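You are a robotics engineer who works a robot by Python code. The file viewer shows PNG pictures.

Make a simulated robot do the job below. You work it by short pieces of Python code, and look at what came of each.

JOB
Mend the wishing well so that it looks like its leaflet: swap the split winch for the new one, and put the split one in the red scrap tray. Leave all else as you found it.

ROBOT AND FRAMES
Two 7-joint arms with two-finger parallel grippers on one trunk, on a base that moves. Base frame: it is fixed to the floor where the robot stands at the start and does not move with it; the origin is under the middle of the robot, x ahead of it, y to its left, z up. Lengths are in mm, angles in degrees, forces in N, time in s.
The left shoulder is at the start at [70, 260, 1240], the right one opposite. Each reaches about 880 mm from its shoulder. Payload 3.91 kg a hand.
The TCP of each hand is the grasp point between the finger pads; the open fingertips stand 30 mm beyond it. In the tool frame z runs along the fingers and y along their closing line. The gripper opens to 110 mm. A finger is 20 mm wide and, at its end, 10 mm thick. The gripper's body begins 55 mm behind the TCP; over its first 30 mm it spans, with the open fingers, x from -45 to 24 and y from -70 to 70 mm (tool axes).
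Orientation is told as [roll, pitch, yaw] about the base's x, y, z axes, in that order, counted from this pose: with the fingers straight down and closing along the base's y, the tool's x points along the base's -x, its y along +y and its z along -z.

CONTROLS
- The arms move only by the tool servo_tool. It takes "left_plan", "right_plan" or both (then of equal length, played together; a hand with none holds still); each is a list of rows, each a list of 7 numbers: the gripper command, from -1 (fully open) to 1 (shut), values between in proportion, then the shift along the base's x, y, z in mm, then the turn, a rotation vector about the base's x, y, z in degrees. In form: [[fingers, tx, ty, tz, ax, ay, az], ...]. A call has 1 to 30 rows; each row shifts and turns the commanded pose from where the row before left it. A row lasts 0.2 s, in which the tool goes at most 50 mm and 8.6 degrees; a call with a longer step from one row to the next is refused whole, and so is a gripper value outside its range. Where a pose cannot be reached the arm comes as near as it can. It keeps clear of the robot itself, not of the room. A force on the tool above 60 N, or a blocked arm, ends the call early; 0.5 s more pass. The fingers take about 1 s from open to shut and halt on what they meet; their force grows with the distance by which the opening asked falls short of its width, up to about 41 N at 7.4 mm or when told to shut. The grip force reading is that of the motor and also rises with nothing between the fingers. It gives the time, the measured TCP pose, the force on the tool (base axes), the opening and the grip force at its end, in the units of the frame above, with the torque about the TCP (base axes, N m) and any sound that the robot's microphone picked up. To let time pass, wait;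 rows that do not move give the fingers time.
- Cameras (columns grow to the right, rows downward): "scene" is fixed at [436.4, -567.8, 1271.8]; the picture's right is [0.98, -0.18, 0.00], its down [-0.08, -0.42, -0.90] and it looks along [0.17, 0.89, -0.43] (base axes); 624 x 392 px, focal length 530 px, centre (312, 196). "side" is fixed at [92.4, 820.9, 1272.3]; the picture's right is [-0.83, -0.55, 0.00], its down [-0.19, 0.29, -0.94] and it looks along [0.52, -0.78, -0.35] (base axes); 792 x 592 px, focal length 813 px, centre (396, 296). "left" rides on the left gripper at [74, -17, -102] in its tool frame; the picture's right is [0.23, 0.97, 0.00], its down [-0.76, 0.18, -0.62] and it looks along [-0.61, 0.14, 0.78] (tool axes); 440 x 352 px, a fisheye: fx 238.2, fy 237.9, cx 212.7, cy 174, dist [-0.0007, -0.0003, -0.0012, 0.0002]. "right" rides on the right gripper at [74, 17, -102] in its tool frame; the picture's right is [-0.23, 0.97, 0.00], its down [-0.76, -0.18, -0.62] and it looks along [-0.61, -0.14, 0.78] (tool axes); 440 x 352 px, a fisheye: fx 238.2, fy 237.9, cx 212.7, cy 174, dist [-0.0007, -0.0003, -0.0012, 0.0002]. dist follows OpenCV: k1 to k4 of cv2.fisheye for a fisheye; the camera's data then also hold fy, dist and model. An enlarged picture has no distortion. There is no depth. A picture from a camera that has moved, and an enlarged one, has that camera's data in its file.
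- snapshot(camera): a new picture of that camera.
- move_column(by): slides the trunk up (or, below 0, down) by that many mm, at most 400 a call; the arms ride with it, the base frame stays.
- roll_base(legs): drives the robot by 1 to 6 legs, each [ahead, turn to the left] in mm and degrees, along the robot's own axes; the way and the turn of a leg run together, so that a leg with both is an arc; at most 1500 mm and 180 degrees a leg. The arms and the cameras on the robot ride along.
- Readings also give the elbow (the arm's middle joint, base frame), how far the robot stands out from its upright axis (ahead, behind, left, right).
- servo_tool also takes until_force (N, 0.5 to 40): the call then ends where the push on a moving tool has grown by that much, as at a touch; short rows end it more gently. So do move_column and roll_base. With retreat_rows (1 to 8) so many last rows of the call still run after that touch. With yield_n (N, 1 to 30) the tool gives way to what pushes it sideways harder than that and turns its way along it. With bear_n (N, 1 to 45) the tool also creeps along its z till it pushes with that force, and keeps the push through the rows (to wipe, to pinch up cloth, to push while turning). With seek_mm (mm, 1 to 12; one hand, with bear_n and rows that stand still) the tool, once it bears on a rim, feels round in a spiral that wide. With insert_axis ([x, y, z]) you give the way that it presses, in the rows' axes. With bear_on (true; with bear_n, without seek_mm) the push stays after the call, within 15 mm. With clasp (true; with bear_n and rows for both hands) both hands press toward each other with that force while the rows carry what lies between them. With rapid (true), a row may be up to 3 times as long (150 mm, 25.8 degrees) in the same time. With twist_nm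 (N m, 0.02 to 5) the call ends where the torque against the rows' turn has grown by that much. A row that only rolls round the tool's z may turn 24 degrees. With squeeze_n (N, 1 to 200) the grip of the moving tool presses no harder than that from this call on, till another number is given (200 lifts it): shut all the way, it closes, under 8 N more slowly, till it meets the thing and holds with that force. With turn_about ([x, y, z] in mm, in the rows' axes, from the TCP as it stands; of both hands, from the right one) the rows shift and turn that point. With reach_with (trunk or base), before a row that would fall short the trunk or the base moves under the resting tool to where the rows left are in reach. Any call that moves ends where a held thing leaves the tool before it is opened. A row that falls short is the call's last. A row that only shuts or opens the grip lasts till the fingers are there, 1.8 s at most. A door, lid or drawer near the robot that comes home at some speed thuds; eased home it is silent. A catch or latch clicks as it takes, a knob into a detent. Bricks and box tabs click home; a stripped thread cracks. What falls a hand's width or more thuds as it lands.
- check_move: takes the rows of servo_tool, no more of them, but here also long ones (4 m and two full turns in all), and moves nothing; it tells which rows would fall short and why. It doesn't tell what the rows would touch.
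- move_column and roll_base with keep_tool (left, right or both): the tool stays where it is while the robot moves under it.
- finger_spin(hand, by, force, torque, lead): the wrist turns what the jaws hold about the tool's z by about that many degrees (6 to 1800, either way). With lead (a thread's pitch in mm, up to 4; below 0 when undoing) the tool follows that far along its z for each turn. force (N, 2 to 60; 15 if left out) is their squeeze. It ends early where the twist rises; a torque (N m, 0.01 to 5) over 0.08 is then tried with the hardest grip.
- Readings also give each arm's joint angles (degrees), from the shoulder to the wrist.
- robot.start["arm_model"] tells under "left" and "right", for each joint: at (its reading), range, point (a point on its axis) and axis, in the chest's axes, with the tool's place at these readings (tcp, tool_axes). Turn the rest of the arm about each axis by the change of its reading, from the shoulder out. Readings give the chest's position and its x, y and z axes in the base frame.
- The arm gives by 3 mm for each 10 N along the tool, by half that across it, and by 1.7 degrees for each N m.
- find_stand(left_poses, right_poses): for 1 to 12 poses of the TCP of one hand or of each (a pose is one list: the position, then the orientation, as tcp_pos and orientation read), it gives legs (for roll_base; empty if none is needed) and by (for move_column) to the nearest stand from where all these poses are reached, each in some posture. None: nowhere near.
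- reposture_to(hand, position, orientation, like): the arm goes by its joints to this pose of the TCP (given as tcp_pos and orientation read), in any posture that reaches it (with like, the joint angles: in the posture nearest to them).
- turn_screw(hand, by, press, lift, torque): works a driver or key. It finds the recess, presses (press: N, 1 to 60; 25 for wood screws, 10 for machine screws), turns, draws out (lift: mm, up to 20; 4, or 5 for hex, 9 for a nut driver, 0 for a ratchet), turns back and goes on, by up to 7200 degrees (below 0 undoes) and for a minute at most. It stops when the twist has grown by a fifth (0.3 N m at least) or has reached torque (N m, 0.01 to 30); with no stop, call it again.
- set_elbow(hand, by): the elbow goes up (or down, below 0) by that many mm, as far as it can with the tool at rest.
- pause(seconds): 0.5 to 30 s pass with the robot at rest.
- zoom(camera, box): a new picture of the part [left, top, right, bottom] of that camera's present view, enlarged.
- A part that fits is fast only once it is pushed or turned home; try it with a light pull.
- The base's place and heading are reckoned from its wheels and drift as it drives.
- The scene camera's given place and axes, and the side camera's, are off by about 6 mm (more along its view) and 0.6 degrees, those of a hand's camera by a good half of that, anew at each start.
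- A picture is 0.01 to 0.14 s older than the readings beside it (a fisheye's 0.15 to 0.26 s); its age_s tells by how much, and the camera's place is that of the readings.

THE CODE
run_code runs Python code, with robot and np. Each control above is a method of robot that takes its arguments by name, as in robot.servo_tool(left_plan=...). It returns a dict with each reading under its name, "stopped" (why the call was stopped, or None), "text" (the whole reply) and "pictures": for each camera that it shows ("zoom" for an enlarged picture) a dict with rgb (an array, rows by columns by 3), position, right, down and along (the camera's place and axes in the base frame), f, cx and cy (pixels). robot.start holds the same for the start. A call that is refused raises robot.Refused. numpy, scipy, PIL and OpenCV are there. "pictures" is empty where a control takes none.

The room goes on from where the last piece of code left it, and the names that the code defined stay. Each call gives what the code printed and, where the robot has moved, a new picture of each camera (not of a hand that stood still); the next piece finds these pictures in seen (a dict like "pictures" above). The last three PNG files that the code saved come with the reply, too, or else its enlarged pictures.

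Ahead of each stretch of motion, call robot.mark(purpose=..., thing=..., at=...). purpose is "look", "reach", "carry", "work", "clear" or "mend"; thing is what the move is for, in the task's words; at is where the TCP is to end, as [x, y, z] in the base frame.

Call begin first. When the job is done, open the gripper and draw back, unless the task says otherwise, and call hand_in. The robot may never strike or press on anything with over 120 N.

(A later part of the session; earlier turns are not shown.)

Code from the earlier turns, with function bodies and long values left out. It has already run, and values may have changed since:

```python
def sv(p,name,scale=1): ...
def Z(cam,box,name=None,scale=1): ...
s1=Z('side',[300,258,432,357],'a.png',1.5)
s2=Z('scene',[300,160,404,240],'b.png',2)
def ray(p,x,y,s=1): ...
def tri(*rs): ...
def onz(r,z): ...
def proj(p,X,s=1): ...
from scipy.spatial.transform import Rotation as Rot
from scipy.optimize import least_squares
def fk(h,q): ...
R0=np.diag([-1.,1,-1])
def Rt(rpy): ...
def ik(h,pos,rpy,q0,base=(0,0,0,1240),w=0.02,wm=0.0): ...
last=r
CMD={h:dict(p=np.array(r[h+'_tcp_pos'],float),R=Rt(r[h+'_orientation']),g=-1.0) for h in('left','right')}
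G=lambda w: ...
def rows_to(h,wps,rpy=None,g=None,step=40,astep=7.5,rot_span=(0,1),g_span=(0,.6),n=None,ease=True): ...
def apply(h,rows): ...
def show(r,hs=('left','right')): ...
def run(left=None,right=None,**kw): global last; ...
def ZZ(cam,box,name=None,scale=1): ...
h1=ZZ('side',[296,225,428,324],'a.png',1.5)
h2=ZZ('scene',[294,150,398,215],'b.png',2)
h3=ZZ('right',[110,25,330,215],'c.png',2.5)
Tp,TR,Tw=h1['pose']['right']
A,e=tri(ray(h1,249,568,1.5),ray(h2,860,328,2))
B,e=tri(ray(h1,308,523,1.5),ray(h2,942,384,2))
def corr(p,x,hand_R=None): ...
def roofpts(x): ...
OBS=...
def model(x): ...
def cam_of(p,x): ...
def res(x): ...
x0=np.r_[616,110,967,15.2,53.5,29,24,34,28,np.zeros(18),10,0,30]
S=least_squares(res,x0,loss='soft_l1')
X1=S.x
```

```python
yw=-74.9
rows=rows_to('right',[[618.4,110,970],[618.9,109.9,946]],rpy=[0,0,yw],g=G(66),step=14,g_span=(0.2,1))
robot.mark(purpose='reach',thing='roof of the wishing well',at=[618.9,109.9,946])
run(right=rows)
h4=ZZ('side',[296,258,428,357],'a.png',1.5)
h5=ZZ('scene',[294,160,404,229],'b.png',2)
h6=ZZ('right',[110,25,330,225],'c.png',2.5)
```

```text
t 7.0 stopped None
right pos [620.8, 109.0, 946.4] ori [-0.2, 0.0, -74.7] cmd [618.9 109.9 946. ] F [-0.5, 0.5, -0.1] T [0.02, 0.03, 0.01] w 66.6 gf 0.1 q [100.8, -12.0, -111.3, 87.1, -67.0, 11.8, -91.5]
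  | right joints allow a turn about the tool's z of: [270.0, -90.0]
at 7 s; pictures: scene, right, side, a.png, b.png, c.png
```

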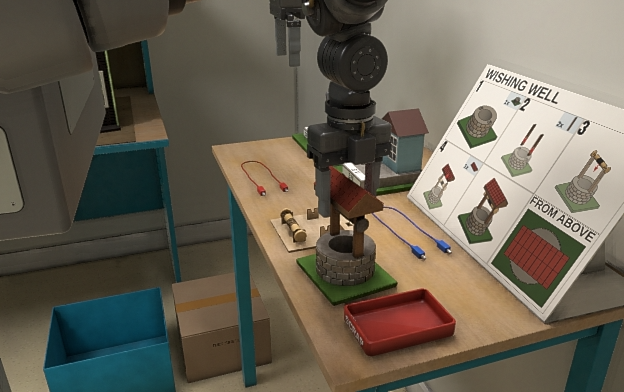

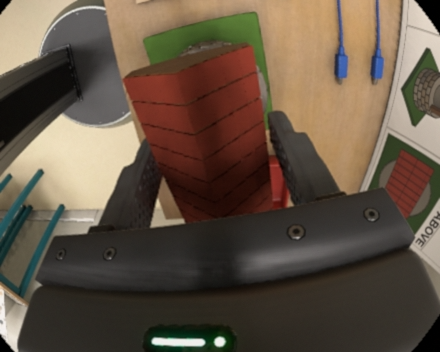

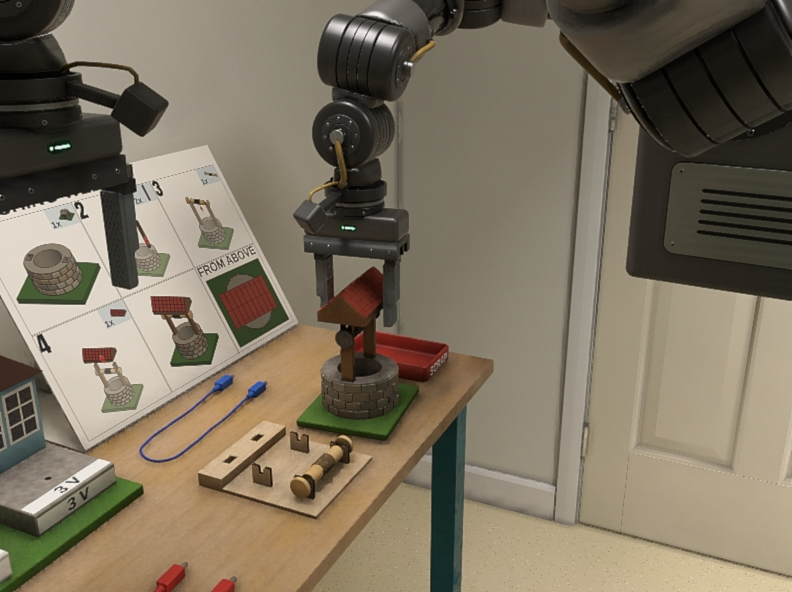

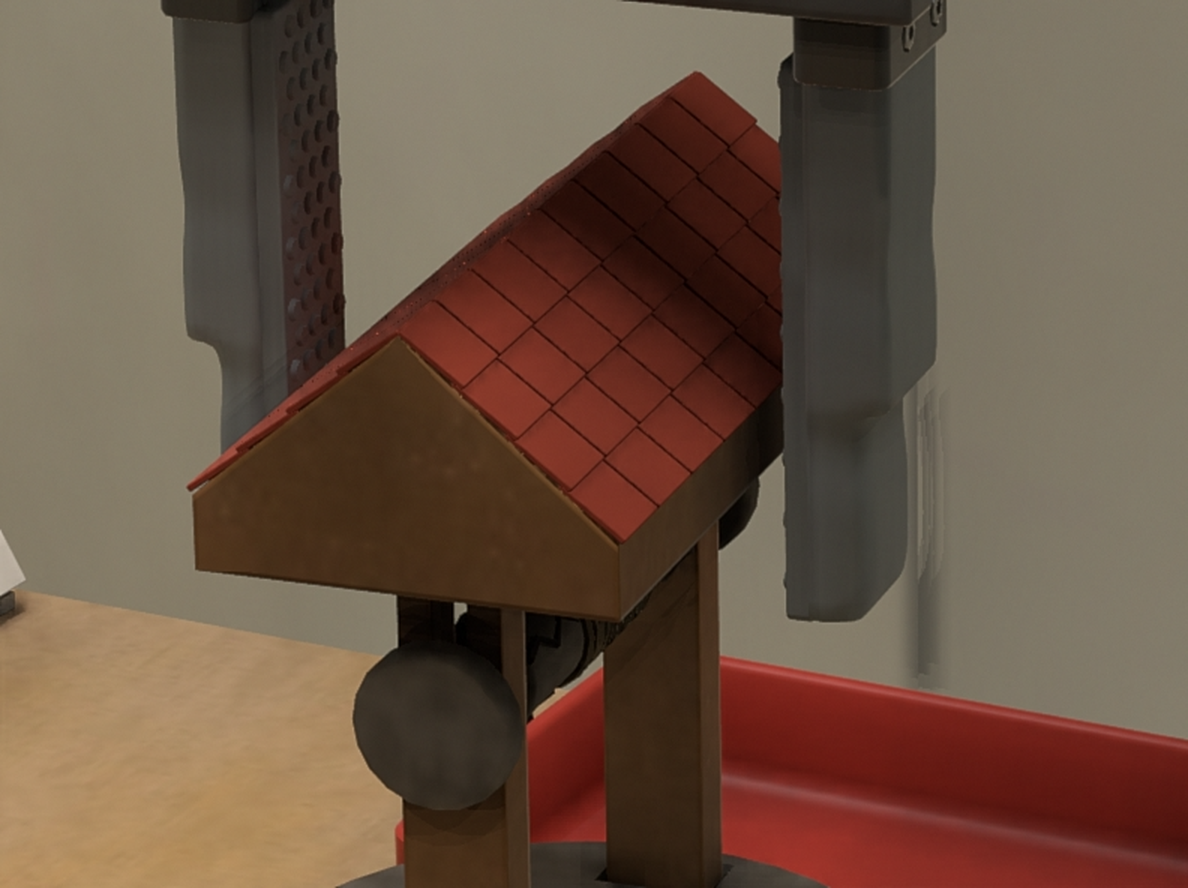

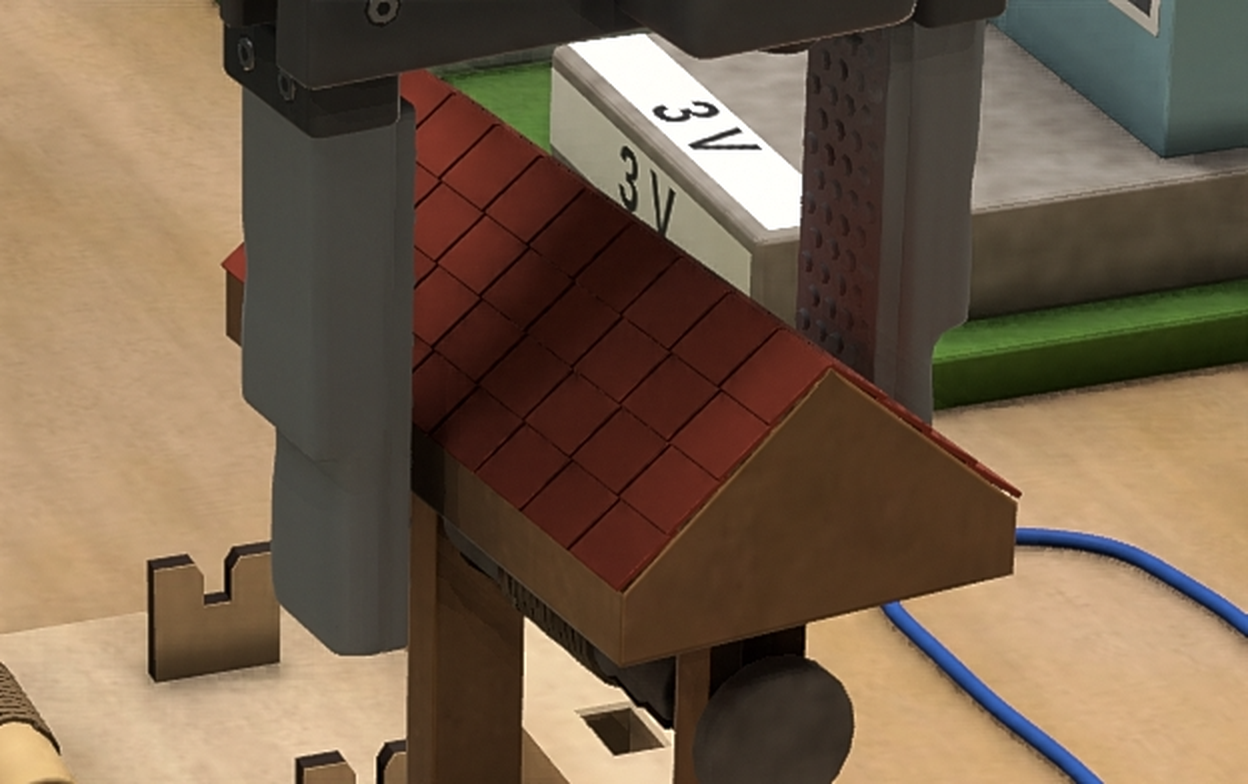

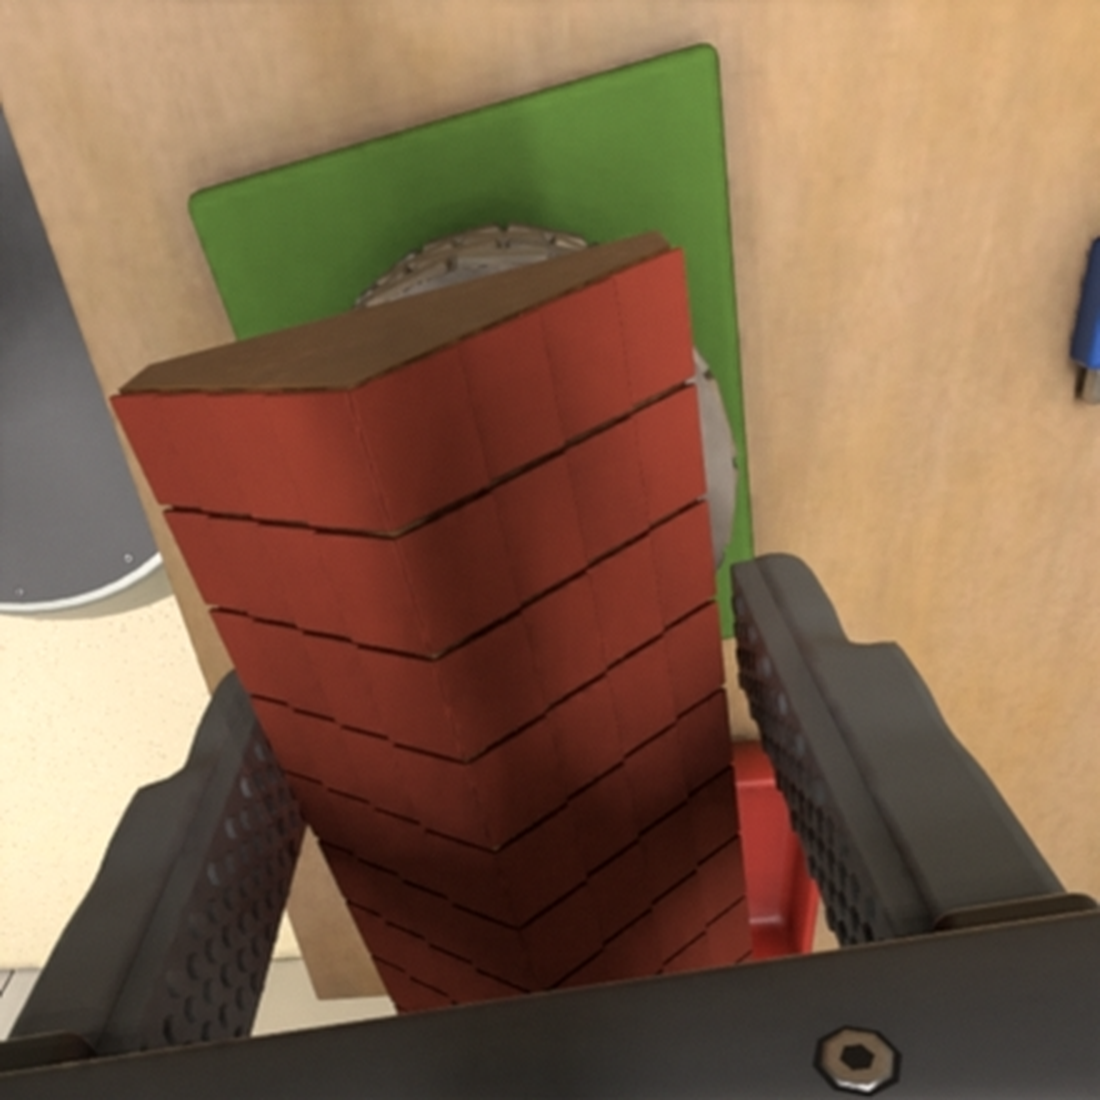

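```python
CAL={'scene':X1[9:15].copy(),'side':X1[15:21].copy(),'right':X1[21:27].copy(),'left':np.zeros(6)}
FING=X1[27:30].copy()
RP=roofpts(X1[:9])
def camat(p,pose=None):
    c=p['cam']
    if c in('scene','side'): return corr(p,CAL[c])
    p0,Rr,_=p['pose'][c]; q=corr(p,CAL[c],Rr)
    if pose is not None:
        D=pose[1]@Rr.T; q['position']=pose[0]+D@(q['position']-p0)
        for k in('right','down','along'): q[k]=D@q[k]
    return q
def fingers(pos,Rr,w):
    return {'f'+m+n:pos+Rr@np.array([s*FING[0],t*(w/2+FING[1]),FING[2]]) for t,m in((1,'+'),(-1,'-')) for s,n in((1,'+'),(-1,'-'))}
def fit_tool(h,obs,pts):
    p0,Rr,w=obs[0][0]['pose'][h]
    def f(x):
        pose=(p0+x[:3],Rot.from_rotvec(np.radians(x[3:6])).as_matrix()@Rr); d=dict(pts); d.update(fingers(*pose,w)); o=[]
        for p,k,u,v in obs: o+=list((proj(camat(p,pose),d[k],p['s'])-[u,v])/2)
        return np.r_[o,x[:3]/2,x[3:]/.25]
    s=least_squares(f,np.zeros(6),loss='soft_l1'); print('res',s.fun[:2*len(obs)]*2)
    return p0+s.x[:3],Rot.from_rotvec(np.radians(s.x[3:6])).as_matrix()@Rr,s.x
ob=[(h4,'f-+',787,620),(h5,'f--',409,650),(h6,'r+',351,390),(h6,'e-+',111,396),(h6,'e++',683,248),(h6,'b-+',155,364),(h6,'b++',656,231),(h6,'f++',731,566)]
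p,Rr,x=fit_tool('right',ob,RP); print(p,x,'roof in tool',Rr.T@(X1[:3]-p))
```

```text
res [-0.16 -1.71  7.9   5.32  0.81 -0.07  3.94 -0.34 -2.2  -1.96 -0.96  3.42  1.71  1.69  6.07 -2.71]
[620.66 108.16 946.63] [-0.14 -0.84  0.23 -0.11  0.25 -0.32] roof in tool [  2.12  -1.46 -21.5 ]
at 7 s; pictures: none, as the robot has not moved
```

```python
OBS2=[o for o in OBS if not(o[0] is h3 and o[1]=='f+-')]+ob
PO=[(h1,h2,h3),(h4,h5,h6)]; WD=[84,66]
def pidx(p):
    for i,g in enumerate(PO):
        if any(p is q for q in g): return i
    return None
def res2(x):
    global FING
    d0=roofpts(x[:9]); FING=x[27:30]
    CAL.update(scene=x[9:15],side=x[15:21],right=x[21:27]); o=[]
    for p,k,u,v in OBS2:
        i=pidx(p); d=dict(d0); pose=None
        if i is not None:
            p0,Rr,_=p['pose']['right']; y=x[30+6*i:36+6*i]
            pose=(p0+y[:3],Rot.from_rotvec(np.radians(y[3:])).as_matrix()@Rr); d.update(fingers(*pose,WD[i]))
        o+=list((proj(camat(p,pose),d[k],p['s'])-[u,v])/1.5)
    sg=np.array([6,6,6,.6,.6,.6]); sp=np.array([.8,.8,.5,.15,.15,.15])
    return np.r_[o,x[9:15]/sg,x[15:21]/sg,x[21:27]/(sg*.55),(x[27:30]-[10,0.3,30])/.5,x[30:36]/sp,x[36:42]/sp]
S=least_squares(res2,np.r_[X1,np.zeros(12)],loss='soft_l1'); X2=S.x; f=res2(X2)
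for i,(p,k,u,v) in enumerate(OBS2):
    if np.abs(f[2*i:2*i+2]).max()*1.5>2.2: print(p['cam'],pidx(p),k,f[2*i:2*i+2]*1.5)
print('roof',X2[:9]);print(CAL,FING);print(X2[30:36],X2[36:])
for i in (0,1):
    p0,Rr,_=PO[i][0]['pose']['right']; y=X2[30+6*i:36+6*i]; Rr=Rot.from_rotvec(np.radians(y[3:])).as_matrix()@Rr
    print('roof in tool',Rr.T@(X2[:3]-p0-y[:3]),Rot.from_matrix(Rr@R0.T).as_euler('xyz',degrees=True))
```

```text
side None b-+ [-1.02  2.74]
scene None e-+ [ 0.24 -2.67]
right 0 r- [-2.51  1.54]
right 0 e-+ [-4.52  0.07]
side 0 f+- [-0.11 -2.4 ]
side 0 f-+ [ 2.22 -0.36]
scene 1 f-- [7.37 4.29]
right 1 e-+ [ 2.7  -0.37]
right 1 b-+ [-0.47  2.74]
right 1 f++ [ 4.61 -1.1 ]
roof [619.14 110.43 967.91  15.28  53.44  28.85  23.55  34.27  27.84]
{'scene': array([-1.61, -2.17,  0.96,  0.12, -0.05, -0.32]), 'side': array([-0.44, -2.95,  0.27,  0.17, -0.25,  0.18]), 'right': array([-2.84, -1.96,  3.38,  0.35, -0.05, -0.1 ]), 'left': array([0., 0., 0., 0., 0., 0.])} [ 9.68  1.3  29.95]
[ 0.18  0.47 -0.15  0.05 -0.04  0.13] [-0.14 -0.35  0.15 -0.04  0.06 -0.14]
roof in tool [-2.29  5.58 19.73] [ -0.15  -0.27 -74.67]
roof in tool [  2.1   -1.1  -21.37] [ -0.27  -0.03 -74.84]
at 7 s; pictures: none, as the robot has not moved
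```

```python
robot.mark(purpose='reach',thing='roof of the wishing well',at=[619.2,110.5,946])
run(right=[[G(63),-1.5,1.3,0,0,0,0],[1,0,0,0,0,0,0]],squeeze_n=22)
print(last['text'])
k1=ZZ('side',[296,258,428,357],'a.png',1.5)
k3=ZZ('right',[110,25,330,225],'c.png',2.5)
k2=ZZ('scene',[285,225,405,310],'b.png',2)
```

```text
t 8.0 stopped None
right pos [618.6, 110.5, 946.9] ori [-0.2, -0.1, -74.8] cmd [617.4 111.2 946. ] F [-0.2, -0.1, 0.5] T [-0.02, -0.02, 0.02] w 55.9 gf 19.6 q [100.7, -12.3, -111.2, 87.1, -67.1, 11.7, -91.2]
  | right joints allow a turn about the tool's z of: [270.0, -90.0]
time: 8.0
left_tcp_pos: [590.2, 502.5, 1092.8]
left_orientation: [0.0, -0.1, 4.1]
left_wrist_force: [0.5, 0.3, 0.2]
left_wrist_torque: [0.01, 0.03, 0.0]
left_gripper_width: 110.0
left_grip_force: 0.2
left_joint angles: [-32.5, 133.4, 19.8, 109.7, -57.9, 26.5, 137.4]
left_elbow: [369.6, 549.2, 1452.3]
right_tcp_pos: [618.6, 110.5, 946.9]
right_orientation: [-0.2, -0.1, -74.8]
right_wrist_force: [-0.2, -0.1, 0.5]
right_wrist_torque: [-0.02, -0.02, 0.02]
right_gripper_width: 55.9
right_grip_force: 19.6
right_joint angles: [100.7, -12.3, -111.2, 87.1, -67.1, 11.7, -91.2]
right_elbow: [607.6, -112.1, 1292.0]
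right joints allow a turn about the tool's z of: [270.0, -90.0]
trunk travel left (down, up): [-750.0, 190.0]
robot x, y, heading: [168.5, 8.0, 4.0]
stands out: [516.0, 284.0, 611.0, 328.0]
chest position: [169.4, 5.9, 1239.8]
chest axes: [[0.9973, 0.0736, -0.0002], [-0.0736, 0.9973, -0.0002], [0.0002, 0.0003, 1.0]]
at 8 s; pictures: scene, right, side, a.png, c.png, b.png
```

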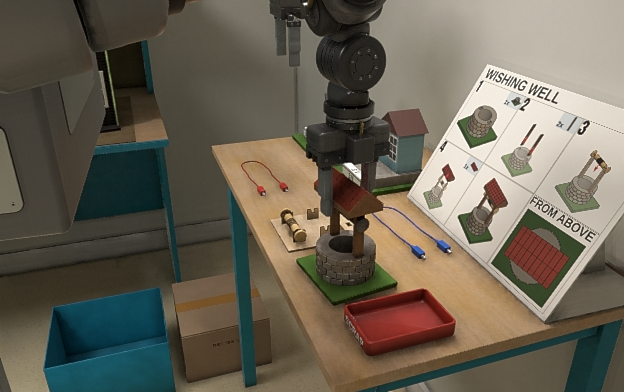

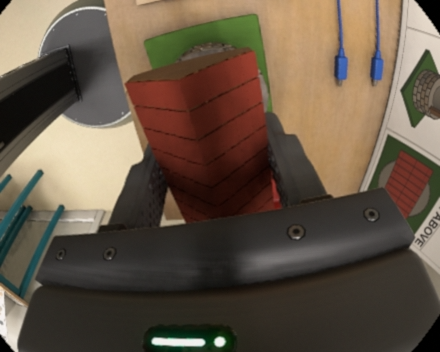

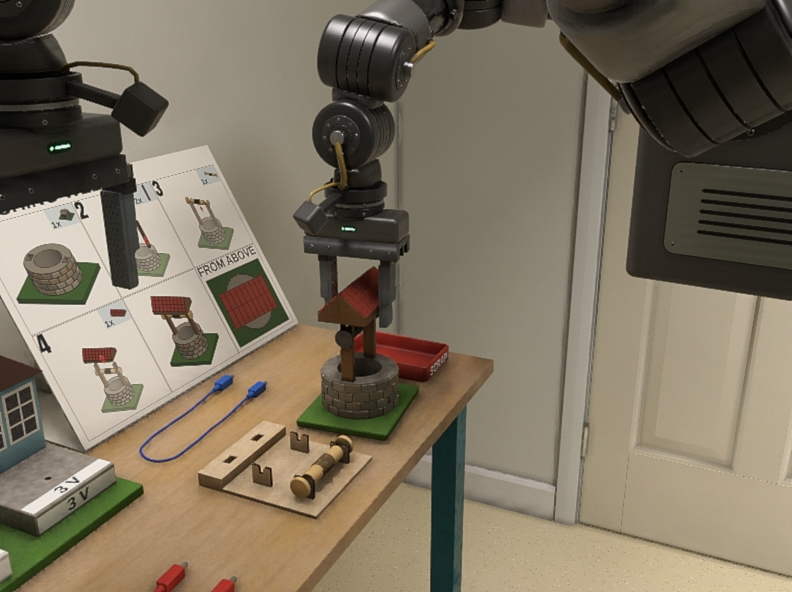

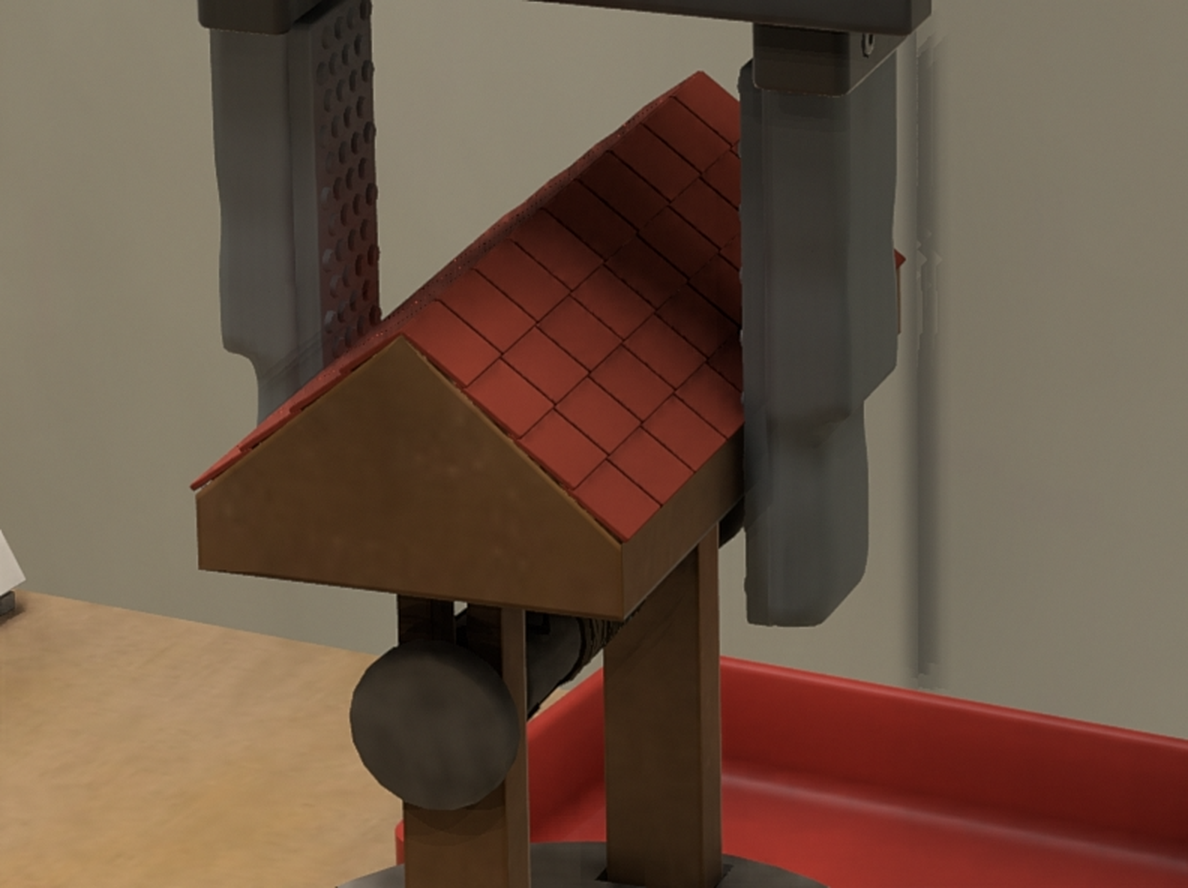

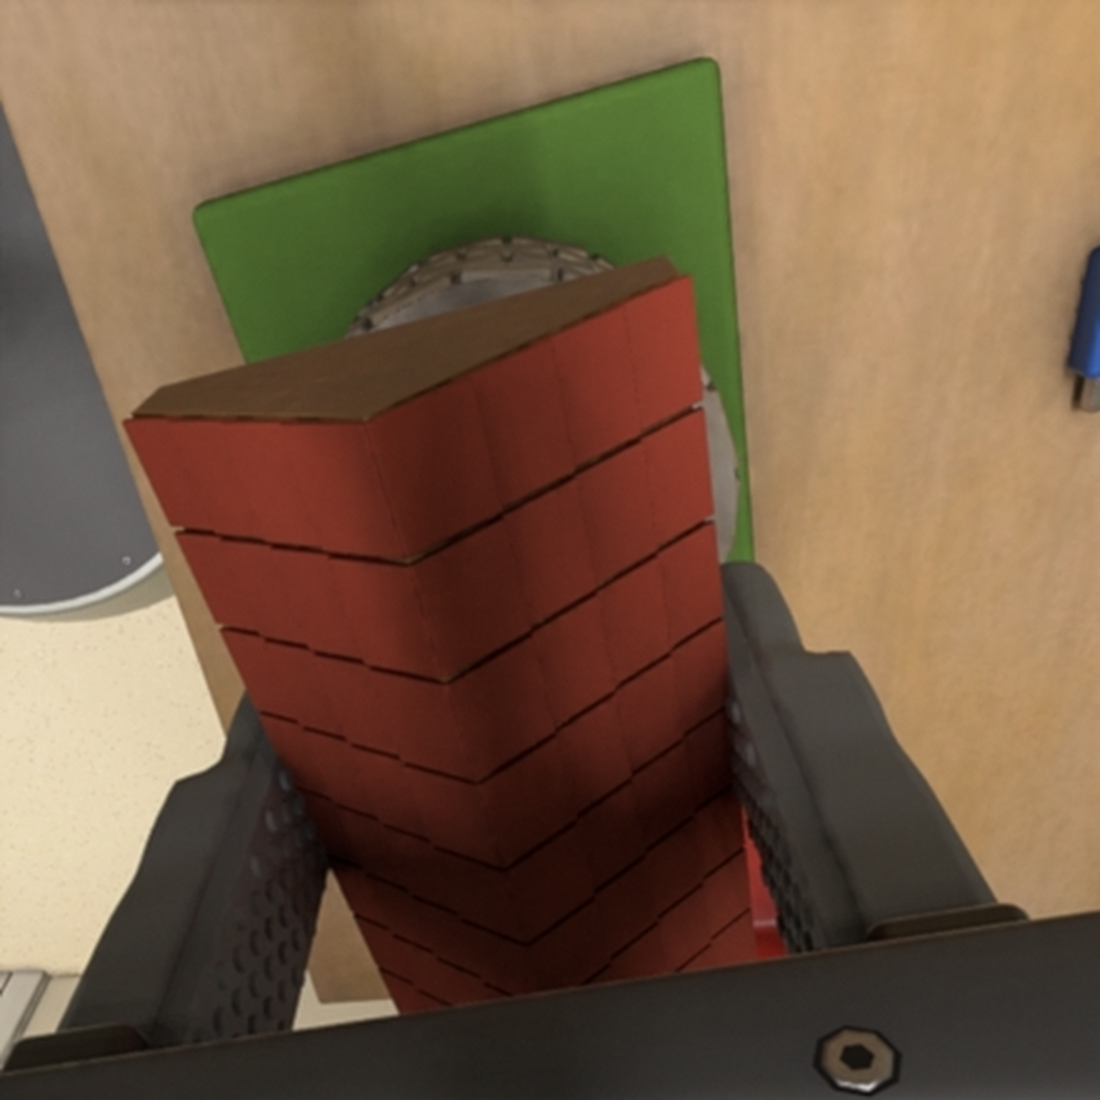

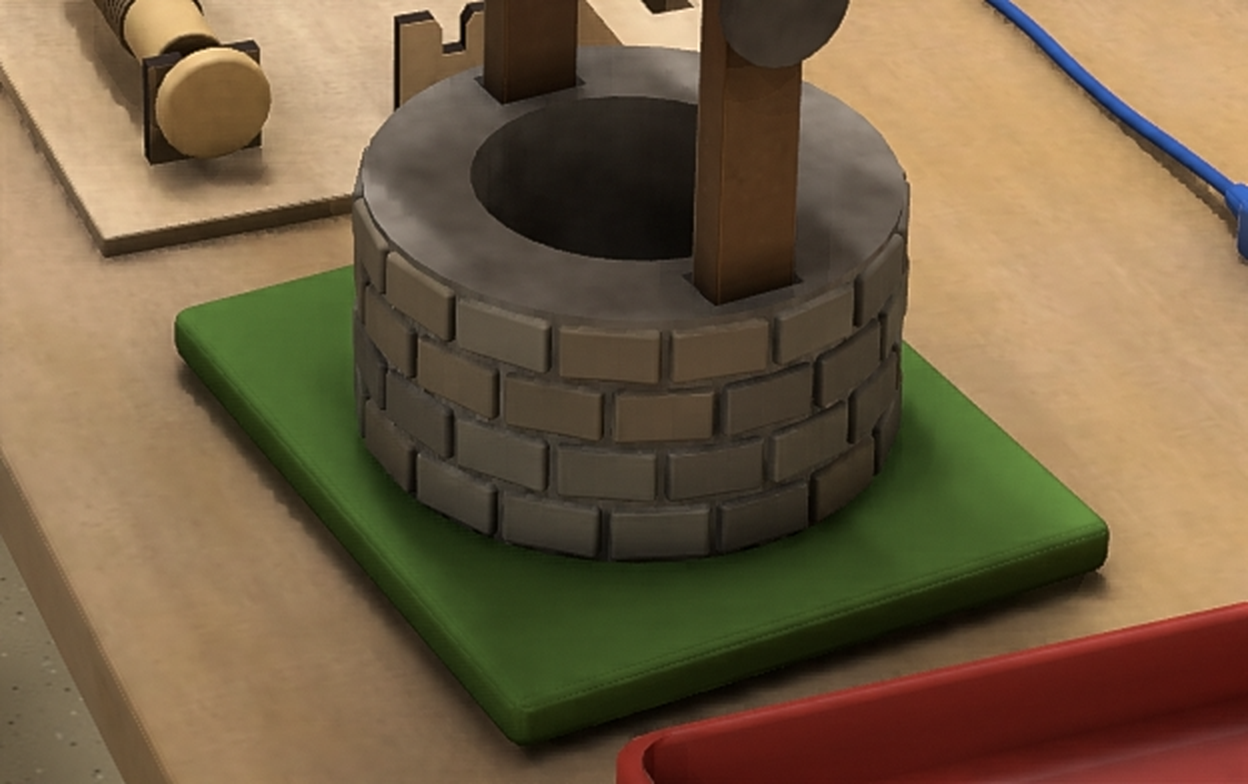

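```python
ROOF_CMD=CMD['right']['p'].copy(); ROOF_R=CMD['right']['R'].copy()
robot.mark(purpose='work',thing='roof of the wishing well',at=[618.6,110.5,976])
run(right=[[1,0,0,d,0,0,0] for d in (2,3,4,5,5,5,6)],until_force=8)
m1=ZZ('side',[296,235,428,334],'a.png',1.5)
m2=ZZ('scene',[294,160,404,260],'b.png',2)
m3=ZZ('right',[110,25,330,225],'c.png',2)
```

```text
t 9.9 stopped None
right pos [619.4, 111.4, 978.5] ori [-0.2, -0.1, -74.8] cmd [617.4 111.2 976. ] F [-0.3, -0.1, -0.2] T [0.01, 0.01, 0.0] w 55.9 gf 20.7 q [103.9, -11.8, -108.8, 88.1, -68.8, 14.4, -90.7]
  | right joints allow a turn about the tool's z of: [260.0, -90.0]
at 10 s; pictures: scene, right, side, a.png, b.png, c.png
```

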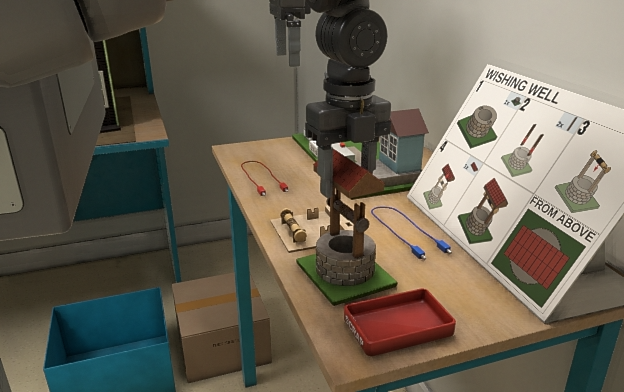

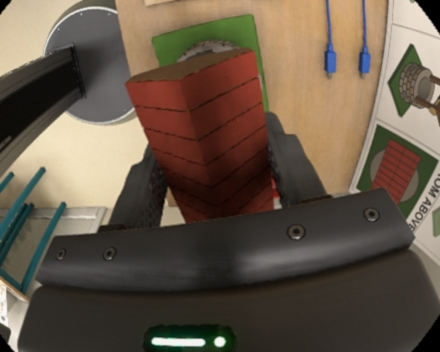

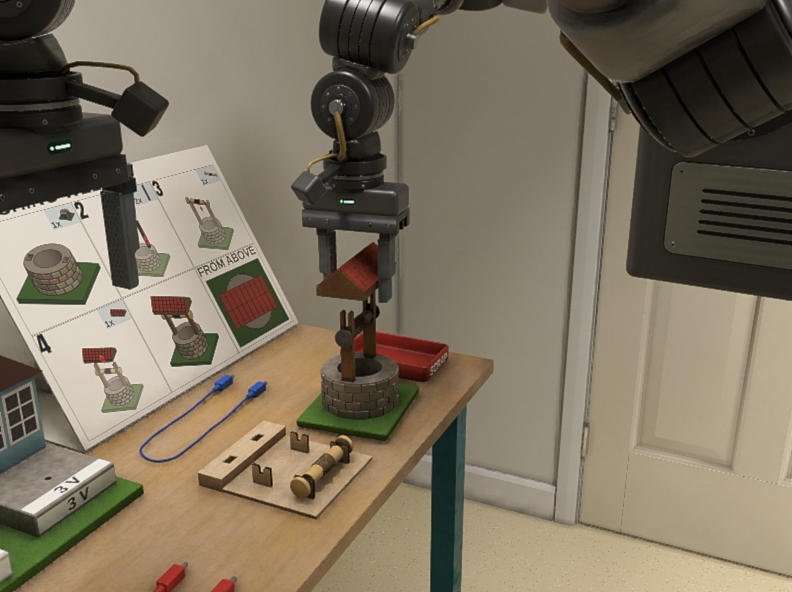

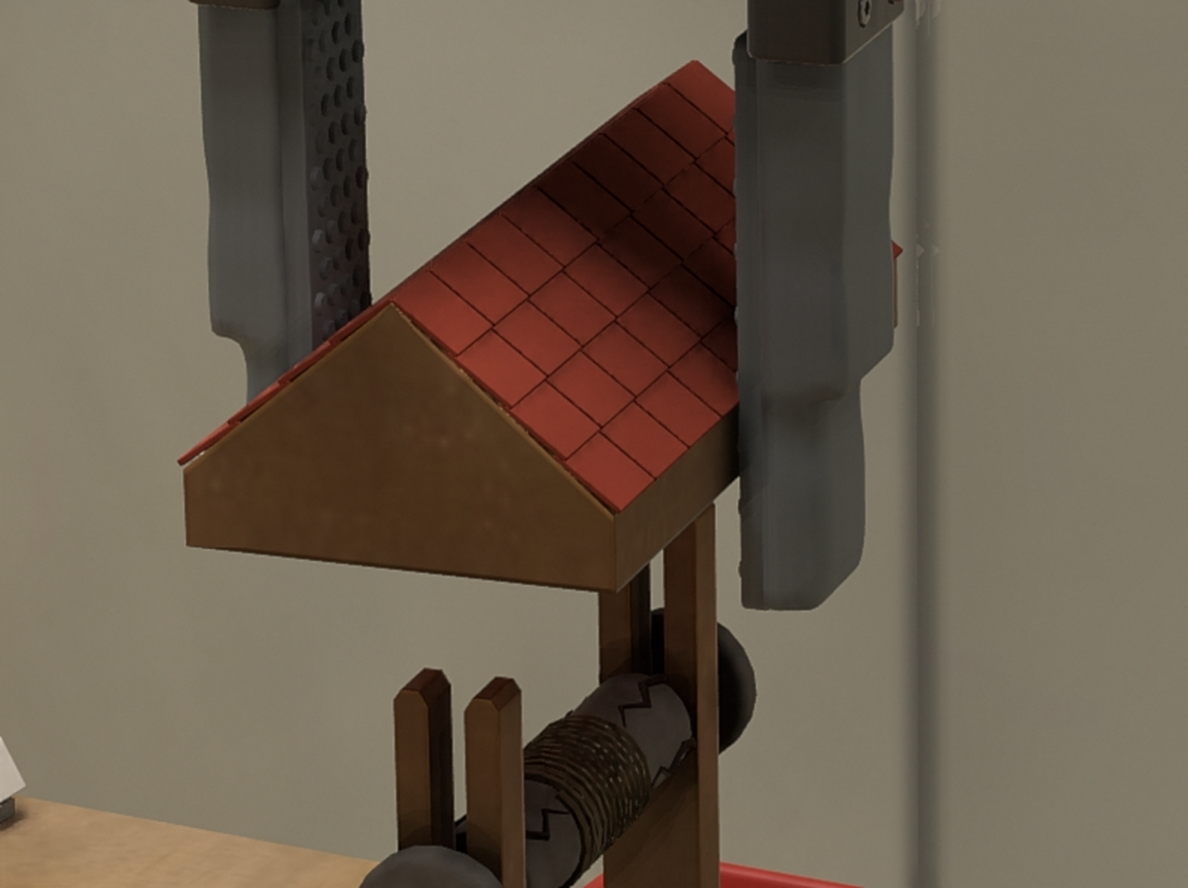

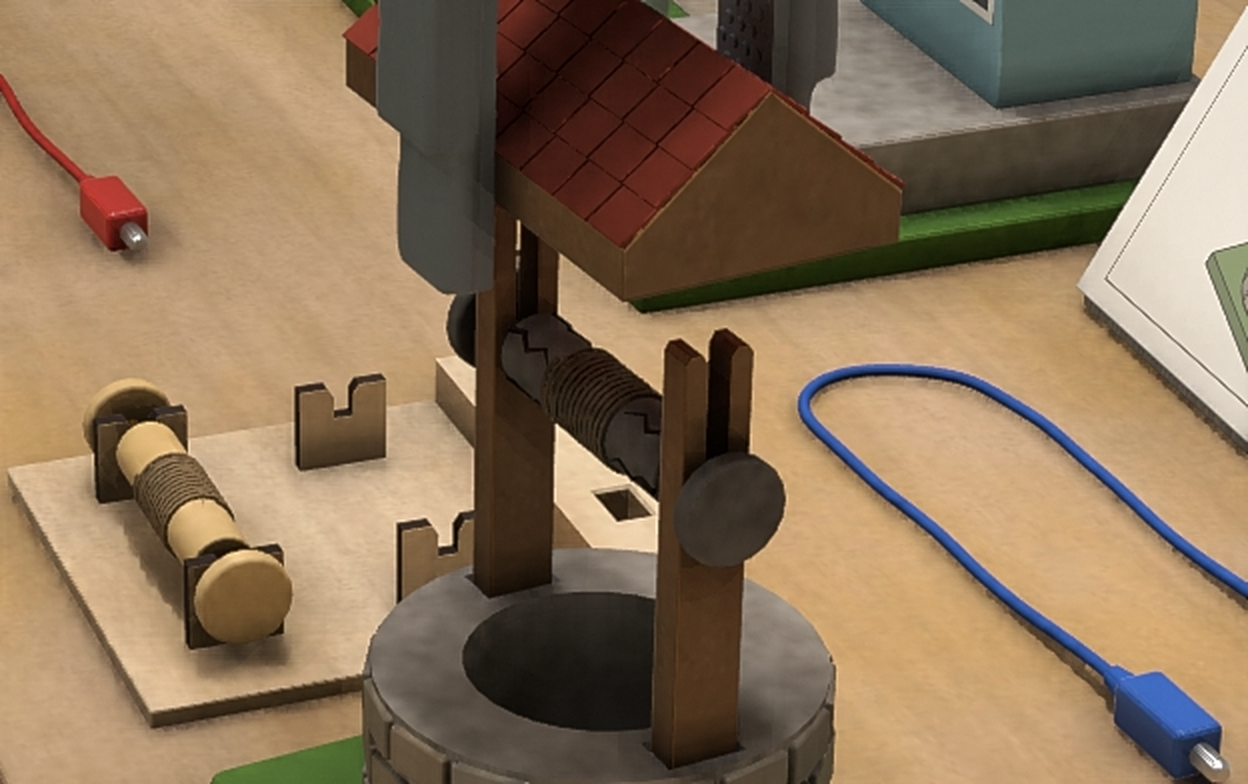

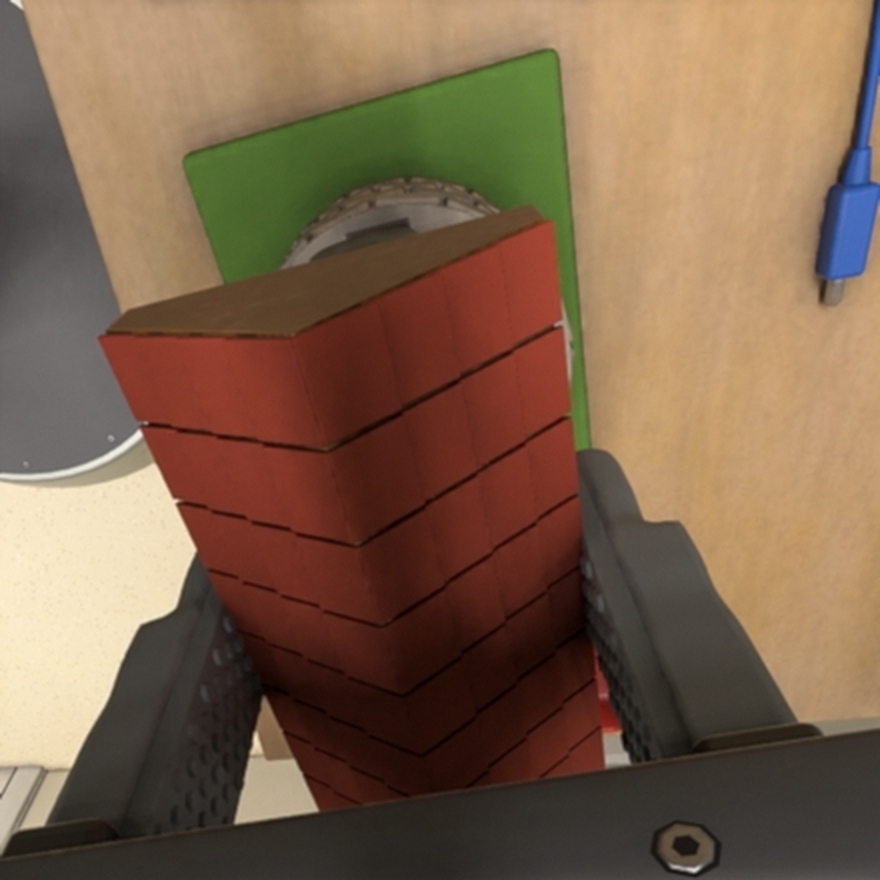

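```python
rows=rows_to('right',[[619,106,1010],[640,0,1060],[690,-250,1070]],step=42)
c=robot.check_move(right_plan=rows); print(len(rows),c['text'])
if 'short' not in c['text']:
    robot.mark(purpose='carry',thing='roof of the wishing well',at=[690,-250,1070])
    run(right=rows)
n1=ZZ('side',[296,275,428,374],'a.png',1.5)
n2=ZZ('scene',[298,188,402,253],'b.png',2)
```

```text
14 every row is in reach
t 13.3 stopped None
right pos [691.9, -249.6, 1070.8] ori [-0.2, -0.1, -74.8] cmd [ 690. -250. 1070.] F [-0.2, -0.7, -0.5] T [0.0, -0.02, 0.01] w 55.9 gf 20.5 q [121.3, 37.6, -120.4, 109.4, -72.3, 19.6, -122.7]
  | right joints allow a turn about the tool's z of: [290.0, -50.0]
at 13 s; pictures: scene, right, side, a.png, b.png
```

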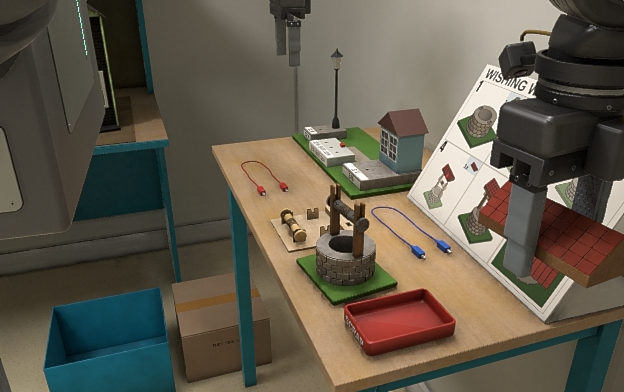

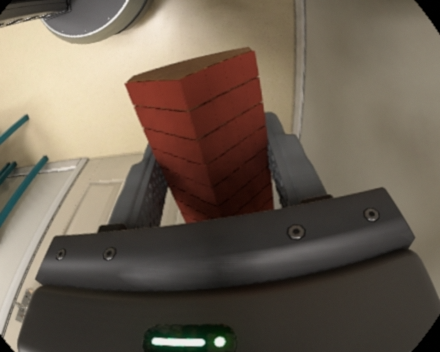

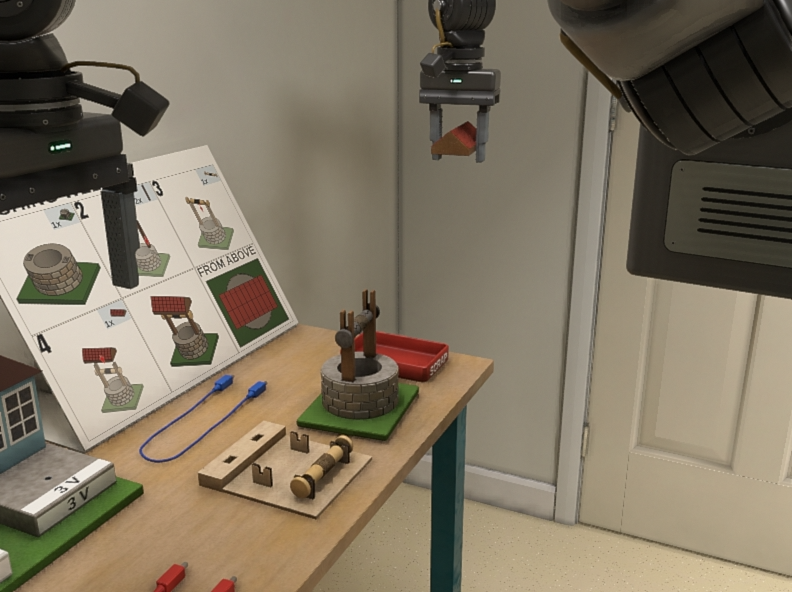

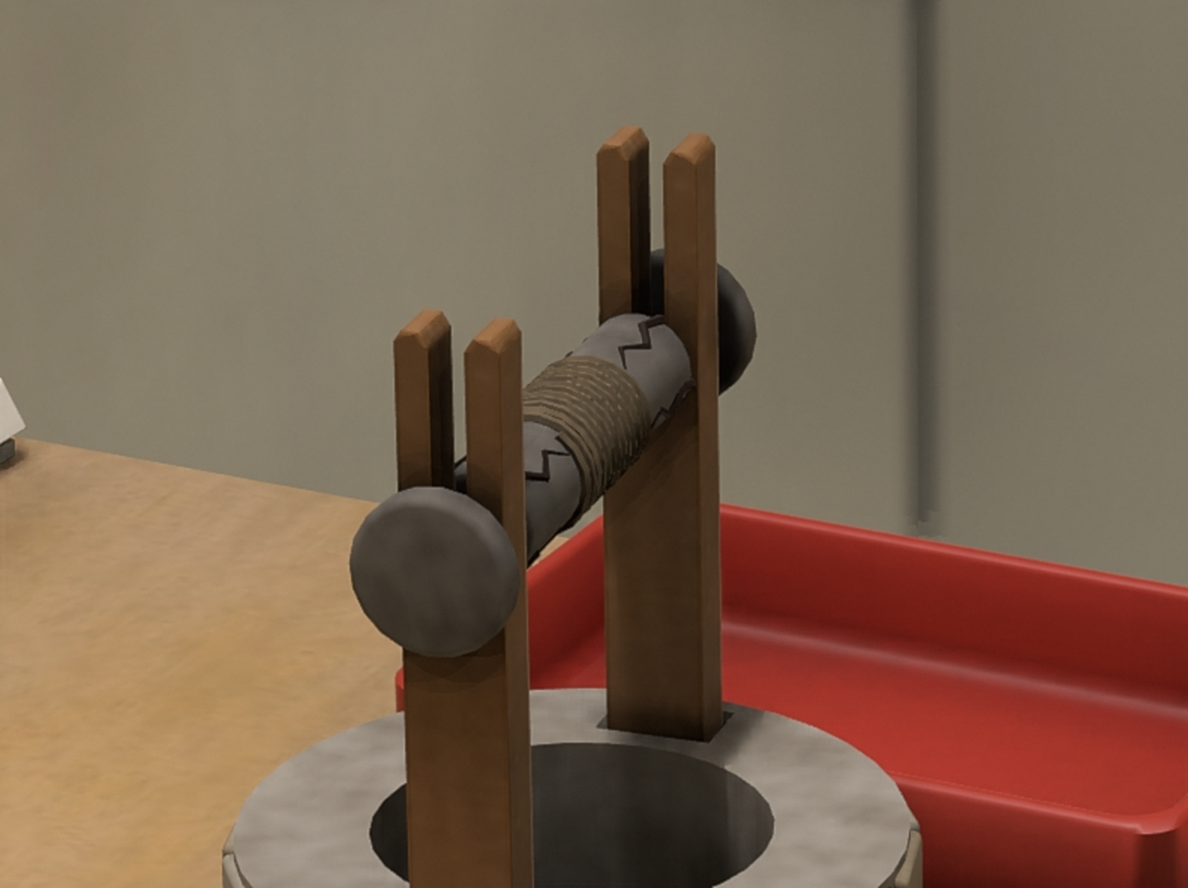

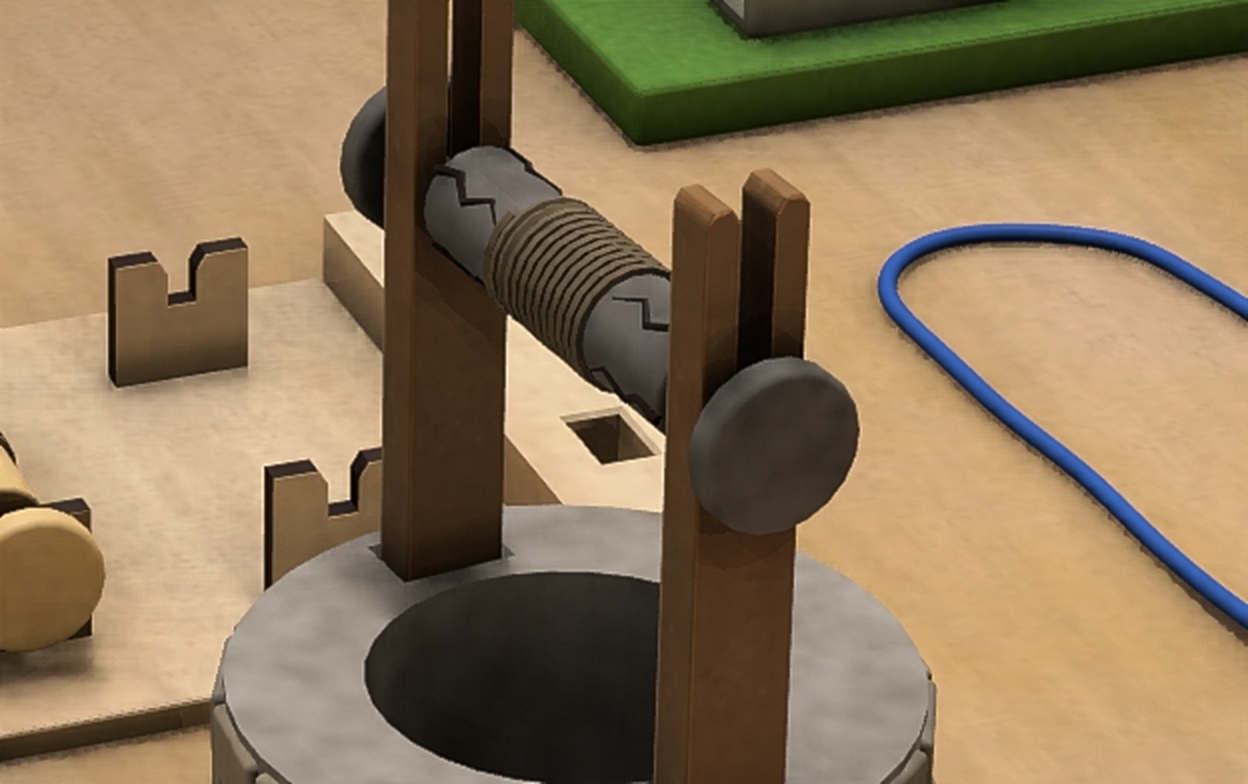

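```python
def RY(p,u,v): return ray(camat(p),u,v,p['s'])
WC=X2[:3].copy(); wa=np.radians(X2[3]); EX=np.array([np.cos(wa),np.sin(wa),0]); EY=np.array([-EX[1],EX[0],0])
def wl(P): d=P-WC; return np.array([d@EX,d@EY,P[2]])
def onplane(r,P,n): o,d=r; return o+d*((P-o)@n)/(d@n)
for nm,a,b in [('-y post -x prong top',(n1,690,141),(n2,705,197)),('-y post +x prong top',(n1,623,134),(n2,776,182)),
               ('+y post -x prong',(n1,494,327),(m2,502,212))]:
    P,e=tri(RY(*a),RY(*b)); print(nm,wl(P),e)
for yy in (45,46,47):
    print('disc+',wl(onplane(RY(n1,432,575),WC+yy*EY,EY)),'disc-',wl(onplane(RY(n2,781,450),WC-yy*EY,EY)))
print('top +y prongs',wl(onplane(RY(n1,494,327),WC+35*EY,EY)),wl(onplane(RY(n1,423,318),WC+35*EY,EY)))
for px in [(n1,607,728),(n1,707,742)]: print(wl(onz(RY(*px),857)))
for px in [(n2,407,581),(n2,502,558),(n2,383,562)]: print(wl(onz(RY(*px),857)))
base=(169.4,5.9,4.2,1239.8)
q0=np.array(last['left_joint angles'])
q1,e,el=ik('left',[619,112,1010],[0,0,yw],np.array([110,12,-112,112,-64,12,112.]),base,w=0.005,wm=1); print(q1,e,el)
Rb=Rot.from_euler('z',base[2],degrees=True).as_matrix()
for s in np.linspace(0,1,11):
    t,Rr,P=fk('left',q0+s*(q1-q0)); print(round(s,1),Rb@t+[base[0],base[1],base[3]],(Rb@Rr)[:,2],Rb@P[3]+[base[0],base[1],base[3]])
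rows=rows_to('left',[[619,112,1010]],rpy=[0,0,yw]); print(robot.check_move(left_plan=rows)['text'])
```

```text
-y post -x prong top [ -4.99 -35.63 942.87] [0.2, 0.2]
-y post +x prong top [  4.6  -35.76 942.79] [0.2, 0.2]
+y post -x prong [ -4.53  33.66 941.58] [0.7, 0.7]
disc+ [  0.59  45.   912.49] disc- [  1.09 -45.   912.1 ]
disc+ [  0.17  46.   912.96] disc- [  0.45 -46.   912.74]
disc+ [ -0.24  47.   913.42] disc- [ -0.19 -47.   913.38]
top +y prongs [ -4.59  35.   942.65] [  4.92  35.   942.73]
[  7.53 -32.55 857.  ]
[ -7.12 -32.41 857.  ]
[ -7.07  31.73 857.  ]
[  7.12  31.59 857.  ]
[ -7.53  37.59 857.  ]
[ 112.74    8.51 -115.13  111.38  -62.03   13.42  112.1 ] 0.000749163707023911 [ 571.06  324.3  1374.01]
0.0 [ 592.14  500.3  1093.3 ] [ 0.  0. -1.] [ 368.72  549.56 1449.67]
0.1 [ 545.66  562.06 1084.59] [ 0.09 -0.1  -0.99] [ 286.61  598.87 1417.96]
0.2 [ 513.6   574.57 1042.55] [ 0.17 -0.24 -0.95] [ 231.38  632.25 1353.72]
0.3 [511.42 539.58 989.45] [ 0.22 -0.42 -0.88] [ 215.4   648.4  1273.18]
0.4 [535.75 466.33 949.25] [ 0.21 -0.58 -0.79] [ 241.73  646.77 1196.41]
0.5 [569.72 369.83 935.22] [ 0.13 -0.71 -0.7 ] [ 303.49  627.51 1142.32]
0.6 [594.8  268.41 944.95] [ 0.01 -0.75 -0.66] [ 385.79  591.55 1124.1 ]
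0.7 [602.38 180.47 964.92] [-0.13 -0.7  -0.7 ] [ 469.62  540.54 1146.3 ]
0.8 [598.53 120.96 981.57] [-0.21 -0.55 -0.81] [ 536.48  476.89 1204.25]
0.9 [599.27  98.26 992.35] [-0.17 -0.3  -0.94] [ 572.49  403.63 1285.69]
1.0 [ 619.  112. 1010.] [-0. -0. -1.] [ 571.06  324.3  1374.01]
left hand would fall short: row 9, 10, 11, 12, 13, 14 (row 9: joint 1, 2 at its end (1 is at the shoulder); short by 30.0 mm and 6.0 degrees; another posture of the arm reaches the last pose; with reach_with the robot looks for a place from which the rows are in reach)
at 13 s; pictures: scene, side
```

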